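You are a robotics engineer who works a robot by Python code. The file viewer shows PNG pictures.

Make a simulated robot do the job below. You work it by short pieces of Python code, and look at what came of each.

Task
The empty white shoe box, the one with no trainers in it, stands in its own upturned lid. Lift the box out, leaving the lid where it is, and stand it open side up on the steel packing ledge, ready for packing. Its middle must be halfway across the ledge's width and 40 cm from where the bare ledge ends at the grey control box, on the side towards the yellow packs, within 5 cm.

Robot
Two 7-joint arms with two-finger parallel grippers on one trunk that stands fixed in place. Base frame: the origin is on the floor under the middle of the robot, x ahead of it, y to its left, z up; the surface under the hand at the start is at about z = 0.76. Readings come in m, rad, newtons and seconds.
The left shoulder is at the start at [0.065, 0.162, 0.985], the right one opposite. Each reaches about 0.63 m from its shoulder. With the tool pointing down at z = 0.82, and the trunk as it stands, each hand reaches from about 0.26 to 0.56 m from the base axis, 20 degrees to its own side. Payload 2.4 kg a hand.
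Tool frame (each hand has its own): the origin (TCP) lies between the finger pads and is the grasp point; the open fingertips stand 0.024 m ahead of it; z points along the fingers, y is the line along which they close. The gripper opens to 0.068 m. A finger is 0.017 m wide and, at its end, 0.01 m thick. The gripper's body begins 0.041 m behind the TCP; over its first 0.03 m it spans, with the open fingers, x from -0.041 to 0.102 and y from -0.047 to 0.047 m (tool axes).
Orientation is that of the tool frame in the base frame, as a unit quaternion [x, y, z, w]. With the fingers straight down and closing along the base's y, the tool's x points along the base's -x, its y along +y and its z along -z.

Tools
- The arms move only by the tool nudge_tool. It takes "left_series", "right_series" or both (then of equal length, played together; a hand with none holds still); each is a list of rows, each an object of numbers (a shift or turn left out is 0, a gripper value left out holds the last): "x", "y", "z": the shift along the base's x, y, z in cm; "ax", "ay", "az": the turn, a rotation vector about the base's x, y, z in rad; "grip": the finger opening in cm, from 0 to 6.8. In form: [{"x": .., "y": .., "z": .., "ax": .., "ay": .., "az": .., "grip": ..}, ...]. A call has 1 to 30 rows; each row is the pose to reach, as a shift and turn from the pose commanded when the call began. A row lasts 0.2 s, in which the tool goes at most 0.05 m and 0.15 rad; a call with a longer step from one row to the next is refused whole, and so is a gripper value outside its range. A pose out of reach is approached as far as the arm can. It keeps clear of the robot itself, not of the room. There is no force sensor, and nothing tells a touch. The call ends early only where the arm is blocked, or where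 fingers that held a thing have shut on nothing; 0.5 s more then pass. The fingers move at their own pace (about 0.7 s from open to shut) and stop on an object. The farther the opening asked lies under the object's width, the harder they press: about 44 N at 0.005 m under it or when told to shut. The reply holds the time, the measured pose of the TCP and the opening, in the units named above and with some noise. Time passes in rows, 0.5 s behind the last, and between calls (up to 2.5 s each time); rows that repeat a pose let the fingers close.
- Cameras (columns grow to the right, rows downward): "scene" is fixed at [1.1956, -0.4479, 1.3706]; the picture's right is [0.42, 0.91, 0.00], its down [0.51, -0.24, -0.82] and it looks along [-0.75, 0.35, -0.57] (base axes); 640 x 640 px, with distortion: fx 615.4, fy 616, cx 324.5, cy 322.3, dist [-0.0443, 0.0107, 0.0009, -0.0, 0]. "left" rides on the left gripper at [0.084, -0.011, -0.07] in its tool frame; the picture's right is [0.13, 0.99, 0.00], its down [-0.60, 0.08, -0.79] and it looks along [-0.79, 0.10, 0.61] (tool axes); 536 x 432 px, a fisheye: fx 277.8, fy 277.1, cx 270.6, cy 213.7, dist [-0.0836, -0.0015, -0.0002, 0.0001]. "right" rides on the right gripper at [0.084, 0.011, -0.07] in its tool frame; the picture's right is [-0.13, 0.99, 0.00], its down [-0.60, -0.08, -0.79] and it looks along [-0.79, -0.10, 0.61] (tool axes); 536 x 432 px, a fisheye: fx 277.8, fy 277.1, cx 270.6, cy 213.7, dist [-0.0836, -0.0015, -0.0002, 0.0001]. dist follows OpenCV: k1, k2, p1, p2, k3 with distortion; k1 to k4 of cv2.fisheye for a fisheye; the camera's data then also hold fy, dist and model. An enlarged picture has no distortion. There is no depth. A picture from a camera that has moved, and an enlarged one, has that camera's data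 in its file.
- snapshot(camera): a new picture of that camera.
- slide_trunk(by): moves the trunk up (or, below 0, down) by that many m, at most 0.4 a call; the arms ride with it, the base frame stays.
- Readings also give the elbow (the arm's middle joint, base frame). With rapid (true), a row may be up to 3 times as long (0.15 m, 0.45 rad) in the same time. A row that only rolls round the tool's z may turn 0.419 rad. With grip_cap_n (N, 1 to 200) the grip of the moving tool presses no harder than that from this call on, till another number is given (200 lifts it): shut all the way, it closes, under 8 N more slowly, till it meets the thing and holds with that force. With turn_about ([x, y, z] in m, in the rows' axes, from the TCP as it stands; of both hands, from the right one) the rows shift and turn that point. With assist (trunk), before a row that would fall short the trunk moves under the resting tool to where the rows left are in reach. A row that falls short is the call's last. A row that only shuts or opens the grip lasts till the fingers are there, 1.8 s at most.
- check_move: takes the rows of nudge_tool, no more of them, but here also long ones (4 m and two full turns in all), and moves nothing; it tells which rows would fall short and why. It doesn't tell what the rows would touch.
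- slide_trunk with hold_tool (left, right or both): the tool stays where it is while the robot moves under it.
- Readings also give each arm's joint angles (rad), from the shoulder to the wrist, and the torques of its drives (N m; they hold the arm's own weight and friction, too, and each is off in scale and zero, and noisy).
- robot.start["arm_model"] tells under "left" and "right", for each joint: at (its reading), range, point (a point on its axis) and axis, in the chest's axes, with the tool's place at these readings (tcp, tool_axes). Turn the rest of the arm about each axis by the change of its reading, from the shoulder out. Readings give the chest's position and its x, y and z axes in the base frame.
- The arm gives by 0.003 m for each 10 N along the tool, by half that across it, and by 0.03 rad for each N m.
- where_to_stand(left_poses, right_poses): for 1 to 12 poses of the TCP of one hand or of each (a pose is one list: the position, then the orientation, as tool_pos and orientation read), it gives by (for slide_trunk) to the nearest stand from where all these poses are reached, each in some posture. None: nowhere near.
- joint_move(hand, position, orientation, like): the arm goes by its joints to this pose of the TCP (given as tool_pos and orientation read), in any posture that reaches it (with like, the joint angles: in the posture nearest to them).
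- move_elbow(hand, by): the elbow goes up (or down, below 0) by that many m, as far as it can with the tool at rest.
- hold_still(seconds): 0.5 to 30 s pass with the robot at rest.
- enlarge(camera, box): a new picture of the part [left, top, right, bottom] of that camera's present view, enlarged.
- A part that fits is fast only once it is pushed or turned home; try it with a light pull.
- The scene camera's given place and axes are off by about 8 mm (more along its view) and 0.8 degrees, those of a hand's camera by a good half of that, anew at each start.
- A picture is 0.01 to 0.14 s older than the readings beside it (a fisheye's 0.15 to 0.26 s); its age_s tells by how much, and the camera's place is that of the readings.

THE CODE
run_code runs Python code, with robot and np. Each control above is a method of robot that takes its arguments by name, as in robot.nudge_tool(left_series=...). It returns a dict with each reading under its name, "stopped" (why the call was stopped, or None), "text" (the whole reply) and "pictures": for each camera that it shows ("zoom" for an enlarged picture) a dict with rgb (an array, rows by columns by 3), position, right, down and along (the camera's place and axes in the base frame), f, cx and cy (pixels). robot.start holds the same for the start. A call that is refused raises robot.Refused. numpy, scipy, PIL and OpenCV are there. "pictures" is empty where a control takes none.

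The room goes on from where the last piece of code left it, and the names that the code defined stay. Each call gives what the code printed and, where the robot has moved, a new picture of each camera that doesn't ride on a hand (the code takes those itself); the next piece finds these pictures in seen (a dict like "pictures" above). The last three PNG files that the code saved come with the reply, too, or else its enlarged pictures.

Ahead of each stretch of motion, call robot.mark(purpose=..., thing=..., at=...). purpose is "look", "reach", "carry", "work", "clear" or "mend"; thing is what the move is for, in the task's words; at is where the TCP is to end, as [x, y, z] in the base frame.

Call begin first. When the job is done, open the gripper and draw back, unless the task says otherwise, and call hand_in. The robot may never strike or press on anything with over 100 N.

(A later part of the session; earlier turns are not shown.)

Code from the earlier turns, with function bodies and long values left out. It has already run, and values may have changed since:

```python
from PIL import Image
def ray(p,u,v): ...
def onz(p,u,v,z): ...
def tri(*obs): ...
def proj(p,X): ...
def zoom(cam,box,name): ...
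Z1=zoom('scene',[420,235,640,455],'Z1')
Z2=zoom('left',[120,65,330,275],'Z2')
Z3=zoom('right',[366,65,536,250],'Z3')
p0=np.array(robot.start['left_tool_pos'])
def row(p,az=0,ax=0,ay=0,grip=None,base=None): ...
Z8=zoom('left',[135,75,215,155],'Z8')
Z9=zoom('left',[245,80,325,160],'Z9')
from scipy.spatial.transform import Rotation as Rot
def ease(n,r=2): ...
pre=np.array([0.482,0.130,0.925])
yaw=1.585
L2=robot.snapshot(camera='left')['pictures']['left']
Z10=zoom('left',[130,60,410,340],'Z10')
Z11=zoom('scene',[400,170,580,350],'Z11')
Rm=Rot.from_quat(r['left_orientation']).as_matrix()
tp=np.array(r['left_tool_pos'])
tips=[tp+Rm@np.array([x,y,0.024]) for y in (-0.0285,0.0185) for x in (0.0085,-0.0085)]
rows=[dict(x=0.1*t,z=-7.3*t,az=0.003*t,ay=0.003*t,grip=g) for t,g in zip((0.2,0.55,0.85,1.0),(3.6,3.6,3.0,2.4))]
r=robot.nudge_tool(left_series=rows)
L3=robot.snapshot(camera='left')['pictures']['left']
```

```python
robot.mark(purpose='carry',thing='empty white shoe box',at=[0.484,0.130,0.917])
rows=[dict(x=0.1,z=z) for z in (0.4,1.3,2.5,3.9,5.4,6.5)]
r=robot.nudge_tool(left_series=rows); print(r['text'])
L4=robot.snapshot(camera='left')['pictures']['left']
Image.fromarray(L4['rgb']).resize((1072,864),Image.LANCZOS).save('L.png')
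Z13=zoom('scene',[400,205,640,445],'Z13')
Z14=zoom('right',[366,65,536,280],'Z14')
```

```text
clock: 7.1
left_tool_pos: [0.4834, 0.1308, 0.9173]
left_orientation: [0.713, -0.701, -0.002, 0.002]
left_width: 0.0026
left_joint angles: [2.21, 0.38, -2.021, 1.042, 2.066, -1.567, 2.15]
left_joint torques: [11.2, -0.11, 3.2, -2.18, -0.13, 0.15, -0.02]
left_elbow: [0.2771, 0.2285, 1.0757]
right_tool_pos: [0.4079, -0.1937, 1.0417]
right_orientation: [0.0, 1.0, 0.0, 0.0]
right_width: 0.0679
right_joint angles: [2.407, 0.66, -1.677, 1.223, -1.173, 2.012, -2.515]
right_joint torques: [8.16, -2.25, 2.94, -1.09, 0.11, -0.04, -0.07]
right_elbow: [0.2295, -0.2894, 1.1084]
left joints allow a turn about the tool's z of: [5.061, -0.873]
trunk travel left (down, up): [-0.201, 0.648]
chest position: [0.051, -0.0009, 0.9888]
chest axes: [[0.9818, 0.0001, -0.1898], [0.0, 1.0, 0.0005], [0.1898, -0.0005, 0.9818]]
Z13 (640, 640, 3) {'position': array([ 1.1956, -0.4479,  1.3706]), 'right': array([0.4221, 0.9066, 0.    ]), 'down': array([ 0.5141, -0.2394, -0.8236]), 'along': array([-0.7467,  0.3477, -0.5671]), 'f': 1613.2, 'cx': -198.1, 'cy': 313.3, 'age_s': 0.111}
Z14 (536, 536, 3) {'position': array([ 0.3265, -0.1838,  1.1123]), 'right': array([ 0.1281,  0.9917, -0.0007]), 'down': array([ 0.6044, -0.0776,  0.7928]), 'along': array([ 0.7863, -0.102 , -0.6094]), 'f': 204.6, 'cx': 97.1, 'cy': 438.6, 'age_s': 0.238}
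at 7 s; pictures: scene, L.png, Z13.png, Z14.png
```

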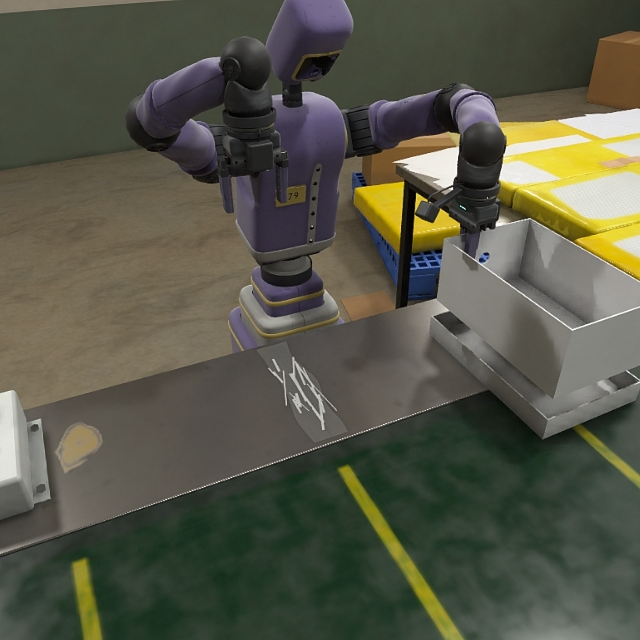

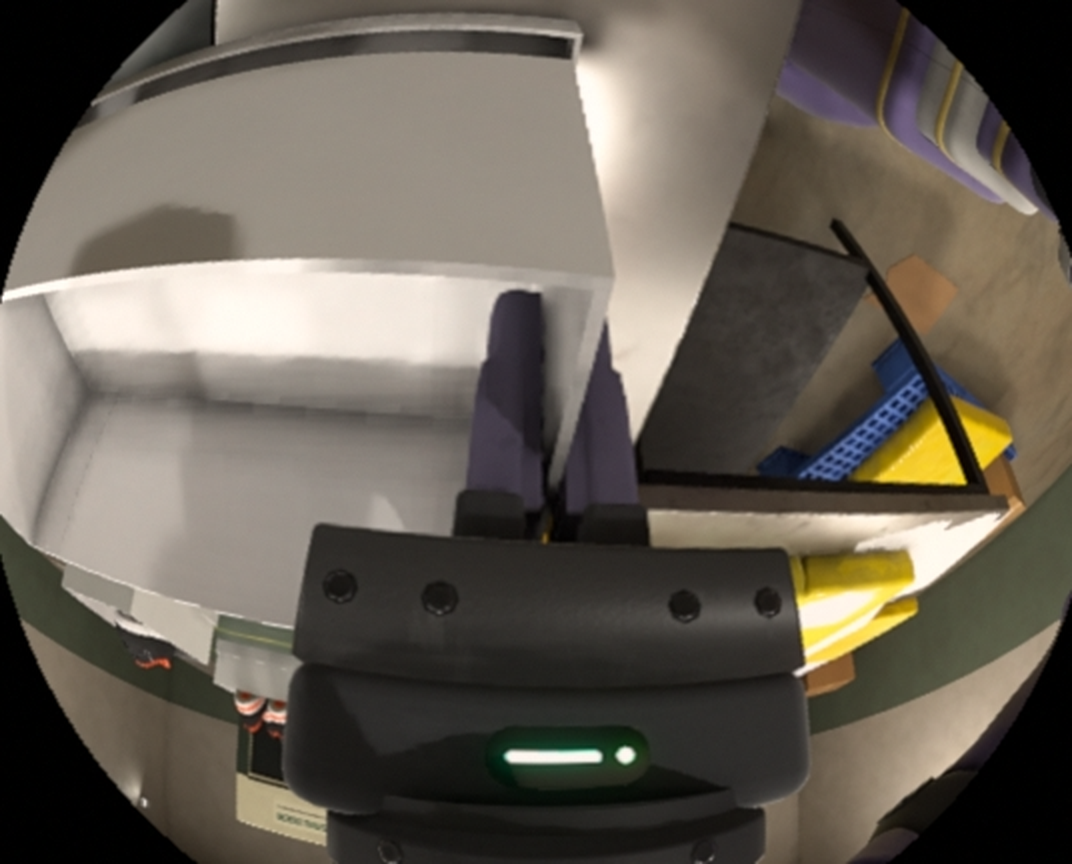

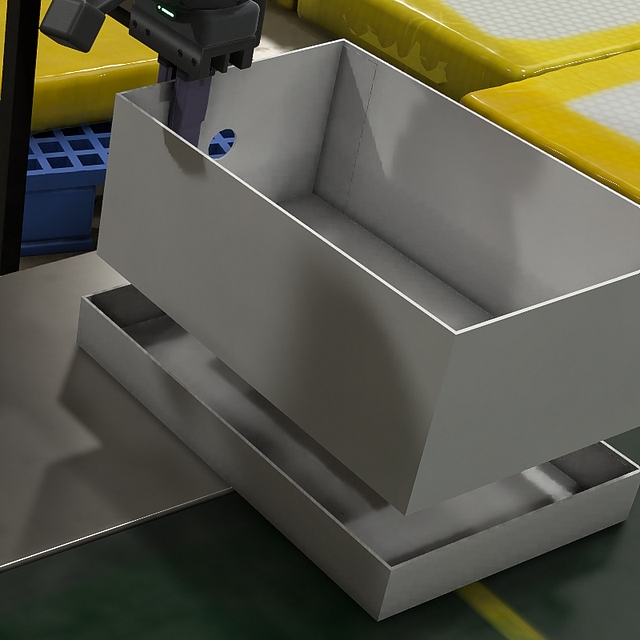

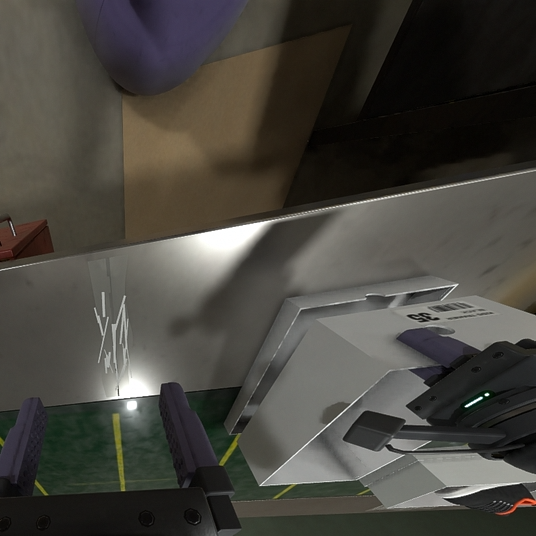

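```python
print('scene offset check',onz(Z1,30,290,0.76))
cur=np.array([0.484,0.130,0.917]); goal=np.array([0.474,-0.012,0.849])
ts=list(ease(14,3))+[1,1,1]
zs=[0]*10+[0.04,0.14,0.32,0.55,0.78,0.93,1.0]
rows=[]
for t,zf in zip(ts,zs):
    d=(goal-cur)*100
    rows.append(dict(x=float(d[0]*min(1,t*1.6)),y=float(d[1]*t),z=float(d[2]*zf),az=float(-1.585*t)))
print(np.diff([0]+[q['az'] for q in rows]))
c=robot.check_move(left_series=rows)['text'];print(c)
if c.startswith('every row'):
    robot.mark(purpose='carry',thing='empty white shoe box',at=goal.tolist())
    r=robot.nudge_tool(left_series=rows); print(r['text'])
    R5=robot.snapshot(camera='right')['pictures']['right']
    Image.fromarray(R5['rgb']).resize((1072,864),Image.LANCZOS).save('R.png')
    L5=robot.snapshot(camera='left')['pictures']['left']
    Image.fromarray(L5['rgb']).resize((1072,864),Image.LANCZOS).save('L.png')
    Z15=zoom('scene',[200,230,460,490],'Z15')
```

```text
scene offset check [0.5014 0.0745 0.76  ]
[-0.036  -0.072  -0.1081 -0.1441 -0.1441 -0.1441 -0.1441 -0.1441 -0.1441
 -0.1441 -0.1441 -0.1081 -0.072  -0.036   0.      0.      0.    ]
every row is in reach
clock: 11.3
left_tool_pos: [0.4717, -0.012, 0.8501]
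left_orientation: [-0.004, 1.0, 0.001, 0.002]
left_width: 0.0026
left_joint angles: [1.981, -0.002, -1.888, 0.894, 1.939, -1.468, 0.848]
left_joint torques: [11.73, 0.71, 2.92, -1.54, 0.08, 0.13, -0.01]
left_elbow: [0.3001, 0.1373, 1.0298]
right_tool_pos: [0.4083, -0.1937, 1.0427]
right_orientation: [0.001, 1.0, 0.0, 0.0]
right_width: 0.0679
right_joint angles: [2.407, 0.66, -1.677, 1.225, -1.171, 2.012, -2.513]
right_joint torques: [8.15, -2.27, 3.14, -0.66, 0.08, -0.07, -0.03]
right_elbow: [0.2295, -0.2894, 1.1084]
left joints allow a turn about the tool's z of: [3.84, -2.269]
trunk travel left (down, up): [-0.201, 0.648]
chest position: [0.0513, -0.0003, 0.9891]
chest axes: [[0.9818, 0.0003, -0.1899], [0.0, 1.0, 0.0014], [0.1899, -0.0013, 0.9818]]
Z15 (640, 640, 3) {'position': array([ 1.1956, -0.4479,  1.3706]), 'right': array([0.4221, 0.9066, 0.    ]), 'down': array([ 0.5141, -0.2394, -0.8236]), 'along': array([-0.7467,  0.3477, -0.5671]), 'f': 1507.7, 'cx': 306.3, 'cy': 227.2, 'age_s': 0.098}
at 11 s; pictures: scene, R.png, L.png, Z15.png
```

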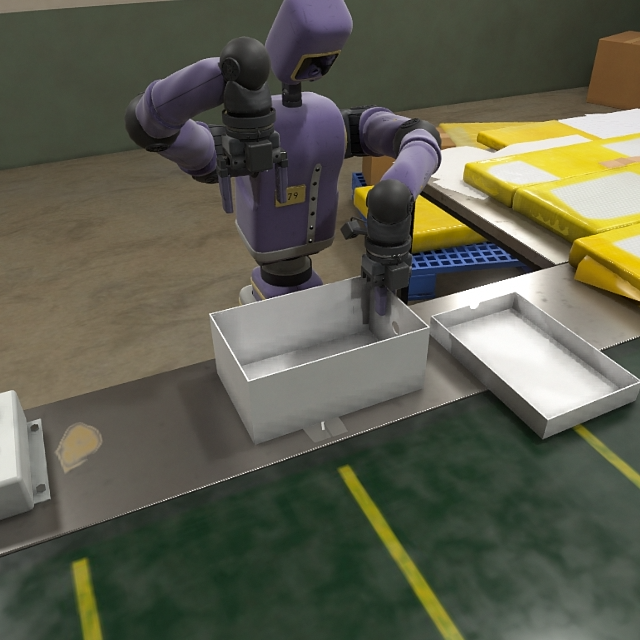

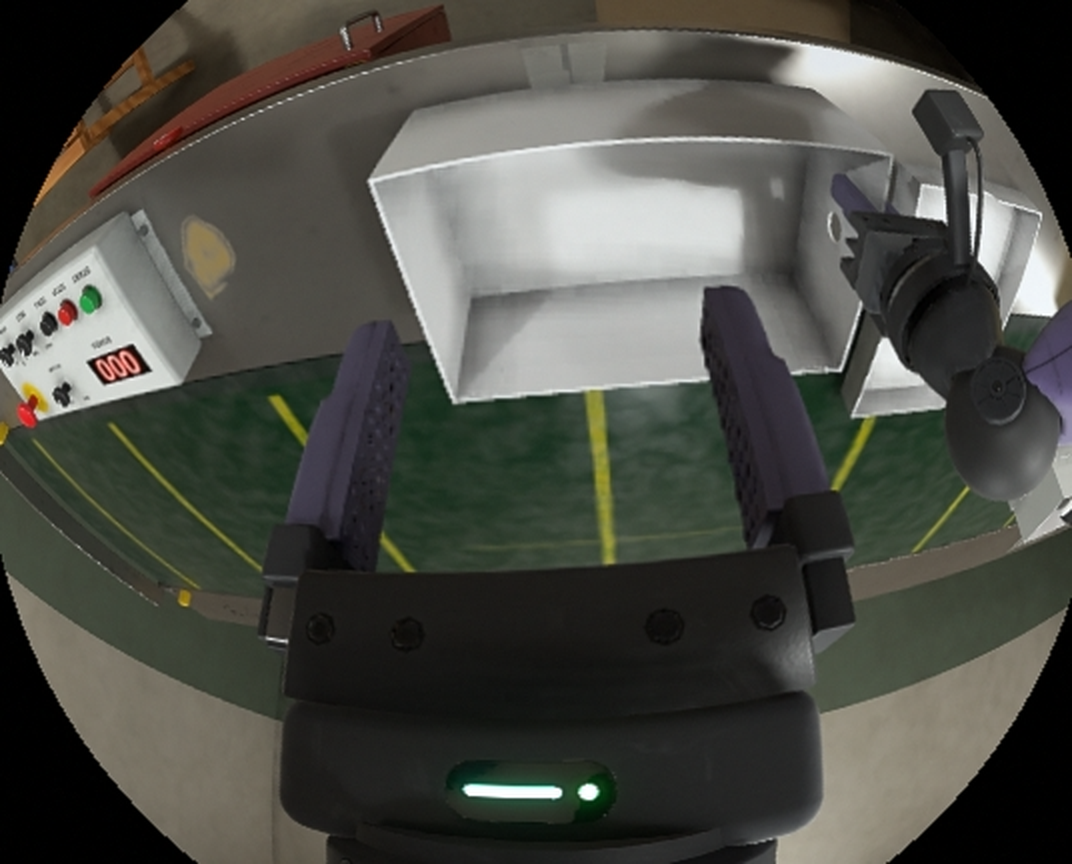

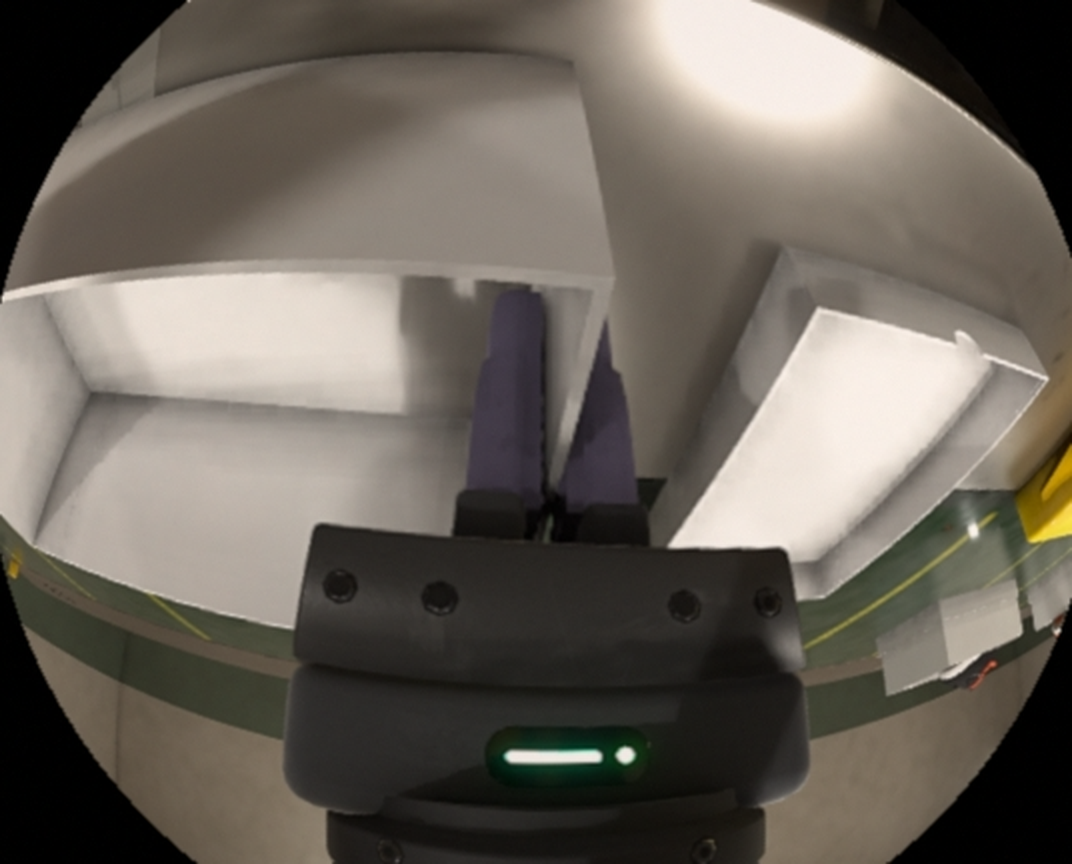

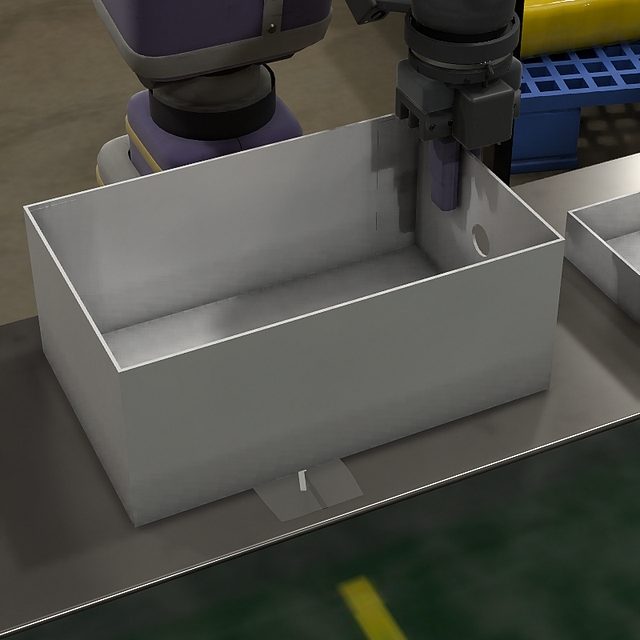

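```python
c=np.array([onz(R5,u/2,v/2,0.871) for u,v in [(369,181),(893,155),(454,403),(841,371)]]);print(c,c.mean(0))
print([onz(R5,u/2,v/2,0.76) for u,v in [(414,110),(811,89)]])
b=np.array([onz(Z15,u,v,0.76) for u,v in [(43,352),(136,527),(550,388)]]);print(b,(b[0]+b[2])/2,'scene ledge mid',(0.411+0.659)/2,'flange y -0.546')
rows=[dict(grip=3.2),dict(z=1.5,grip=3.2),dict(z=4.5,grip=3.2),dict(z=7.5,x=-0.5,y=0.5),dict(z=10,x=-2,y=3),dict(z=12,x=-4,y=6.5),dict(z=13.2,x=-5.3,y=10),dict(z=13.6,x=-5.8,y=12)]
print(robot.check_move(left_series=rows)['text'])
```

```text
[[ 0.4294 -0.2835  0.871 ]
 [ 0.425  -0.008   0.871 ]
 [ 0.6031 -0.2804  0.871 ]
 [ 0.5996 -0.0044  0.871 ]] [ 0.5143 -0.1441  0.871 ]
[array([ 0.4281, -0.2827,  0.76  ]), array([ 0.4242, -0.0097,  0.76  ])]
[[ 0.448  -0.2849  0.76  ]
 [ 0.6173 -0.2827  0.76  ]
 [ 0.6142 -0.0109  0.76  ]] [ 0.5311 -0.1479  0.76  ] scene ledge mid 0.535 flange y -0.546
every row is in reach
at 11 s; pictures: scene
```

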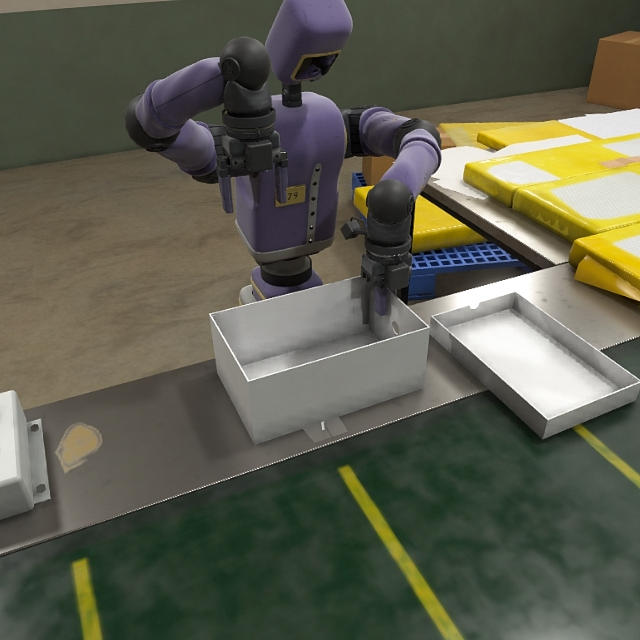

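```python
robot.mark(purpose='clear',thing='empty white shoe box',at=[0.416,0.108,0.985])
for q,g in zip(rows[3:],(4.5,6.0,6.8,6.8,6.8)): q['grip']=g
r=robot.nudge_tool(left_series=rows); print(r['text'])
R6=robot.snapshot(camera='right')['pictures']['right']
Image.fromarray(R6['rgb']).resize((1072,864),Image.LANCZOS).save('R.png')
Z16=zoom('scene',[200,230,460,490],'Z16')
Z17=zoom('scene',[420,235,640,455],'Z17')
```

```text
clock: 14.4
left_tool_pos: [0.4126, 0.1077, 0.9845]
left_orientation: [-0.003, 1.0, 0.001, -0.001]
left_width: 0.0678
left_joint angles: [2.358, 0.513, -1.805, 1.401, 2.066, -1.733, 0.871]
left_joint torques: [8.98, -0.92, 3.24, -1.69, -0.05, 0.06, 0.04]
left_elbow: [0.2508, 0.2587, 1.1054]
right_tool_pos: [0.4098, -0.1932, 1.0422]
right_orientation: [0.0, 1.0, 0.0, 0.0]
right_width: 0.0679
right_joint angles: [2.405, 0.656, -1.677, 1.216, -1.173, 2.014, -2.519]
right_joint torques: [8.57, -2.23, 2.87, -0.85, 0.1, -0.07, -0.03]
right_elbow: [0.2295, -0.2894, 1.1084]
left joints allow a turn about the tool's z of: [3.84, -2.443]
trunk travel left (down, up): [-0.201, 0.648]
chest position: [0.0511, -0.0004, 0.9887]
chest axes: [[0.9819, 0.0001, -0.1895], [0.0, 1.0, 0.0004], [0.1895, -0.0004, 0.9819]]
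Z16 (640, 640, 3) {'position': array([ 1.1956, -0.4479,  1.3706]), 'right': array([0.4221, 0.9066, 0.    ]), 'down': array([ 0.5141, -0.2394, -0.8236]), 'along': array([-0.7467,  0.3477, -0.5671]), 'f': 1507.7, 'cx': 306.3, 'cy': 227.2, 'age_s': 0.1}
Z17 (640, 640, 3) {'position': array([ 1.1956, -0.4479,  1.3706]), 'right': array([0.4221, 0.9066, 0.    ]), 'down': array([ 0.5141, -0.2394, -0.8236]), 'along': array([-0.7467,  0.3477, -0.5671]), 'f': 1759.2, 'cx': -273.5, 'cy': 254.7, 'age_s': 0.1}
at 14 s; pictures: scene, R.png, Z16.png, Z17.png
```

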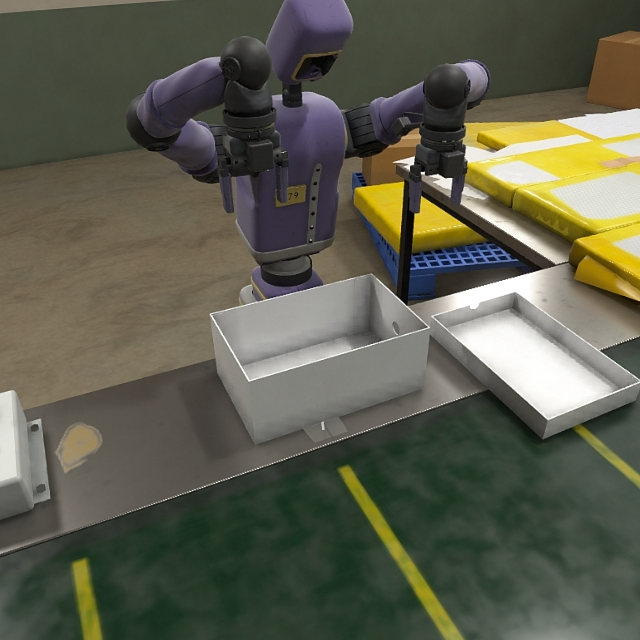

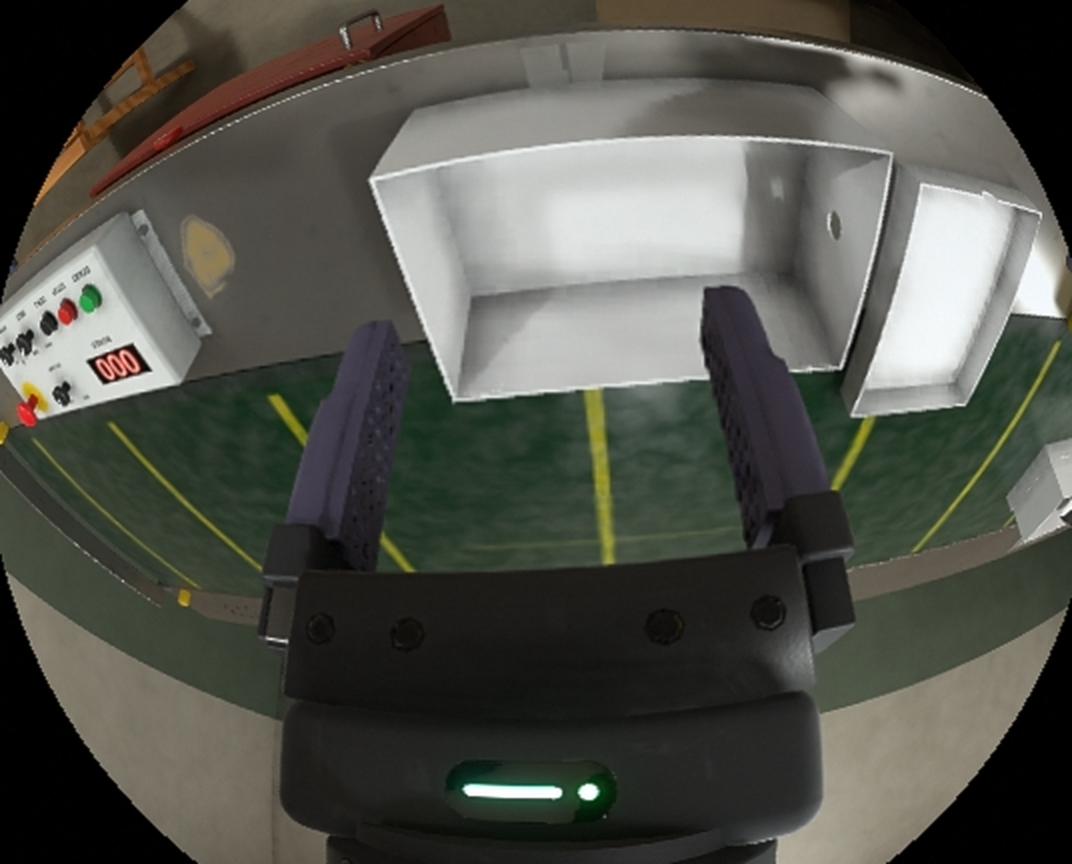

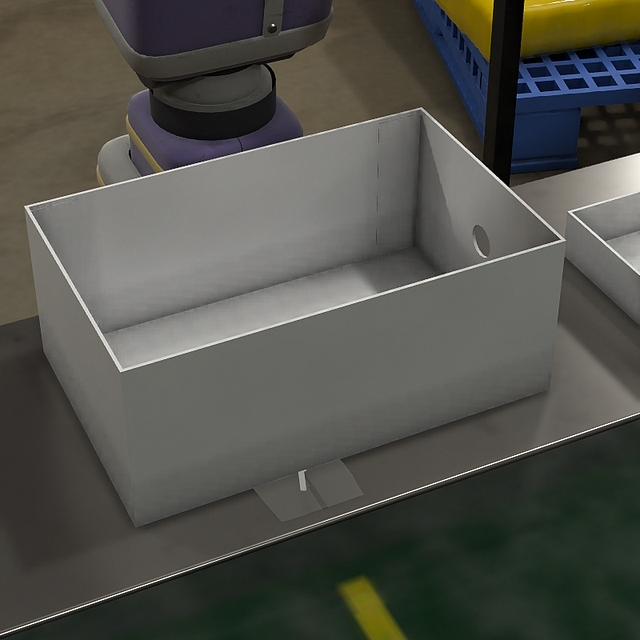

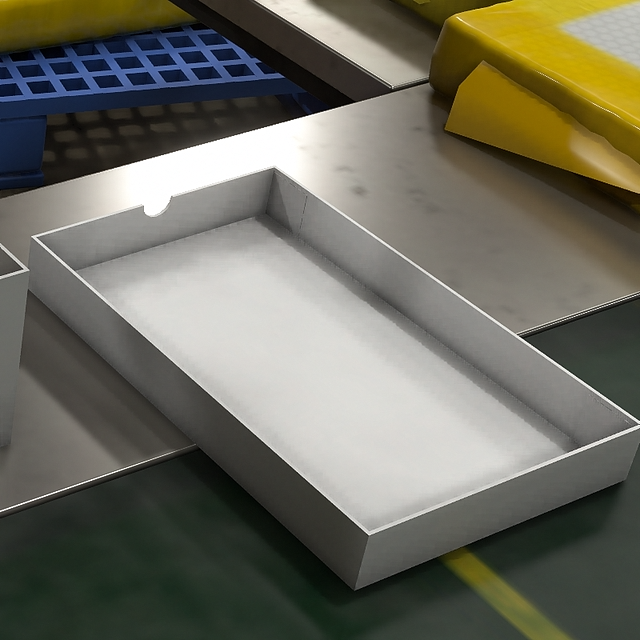

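Request:
hand_in()

```text
Handed in.
```

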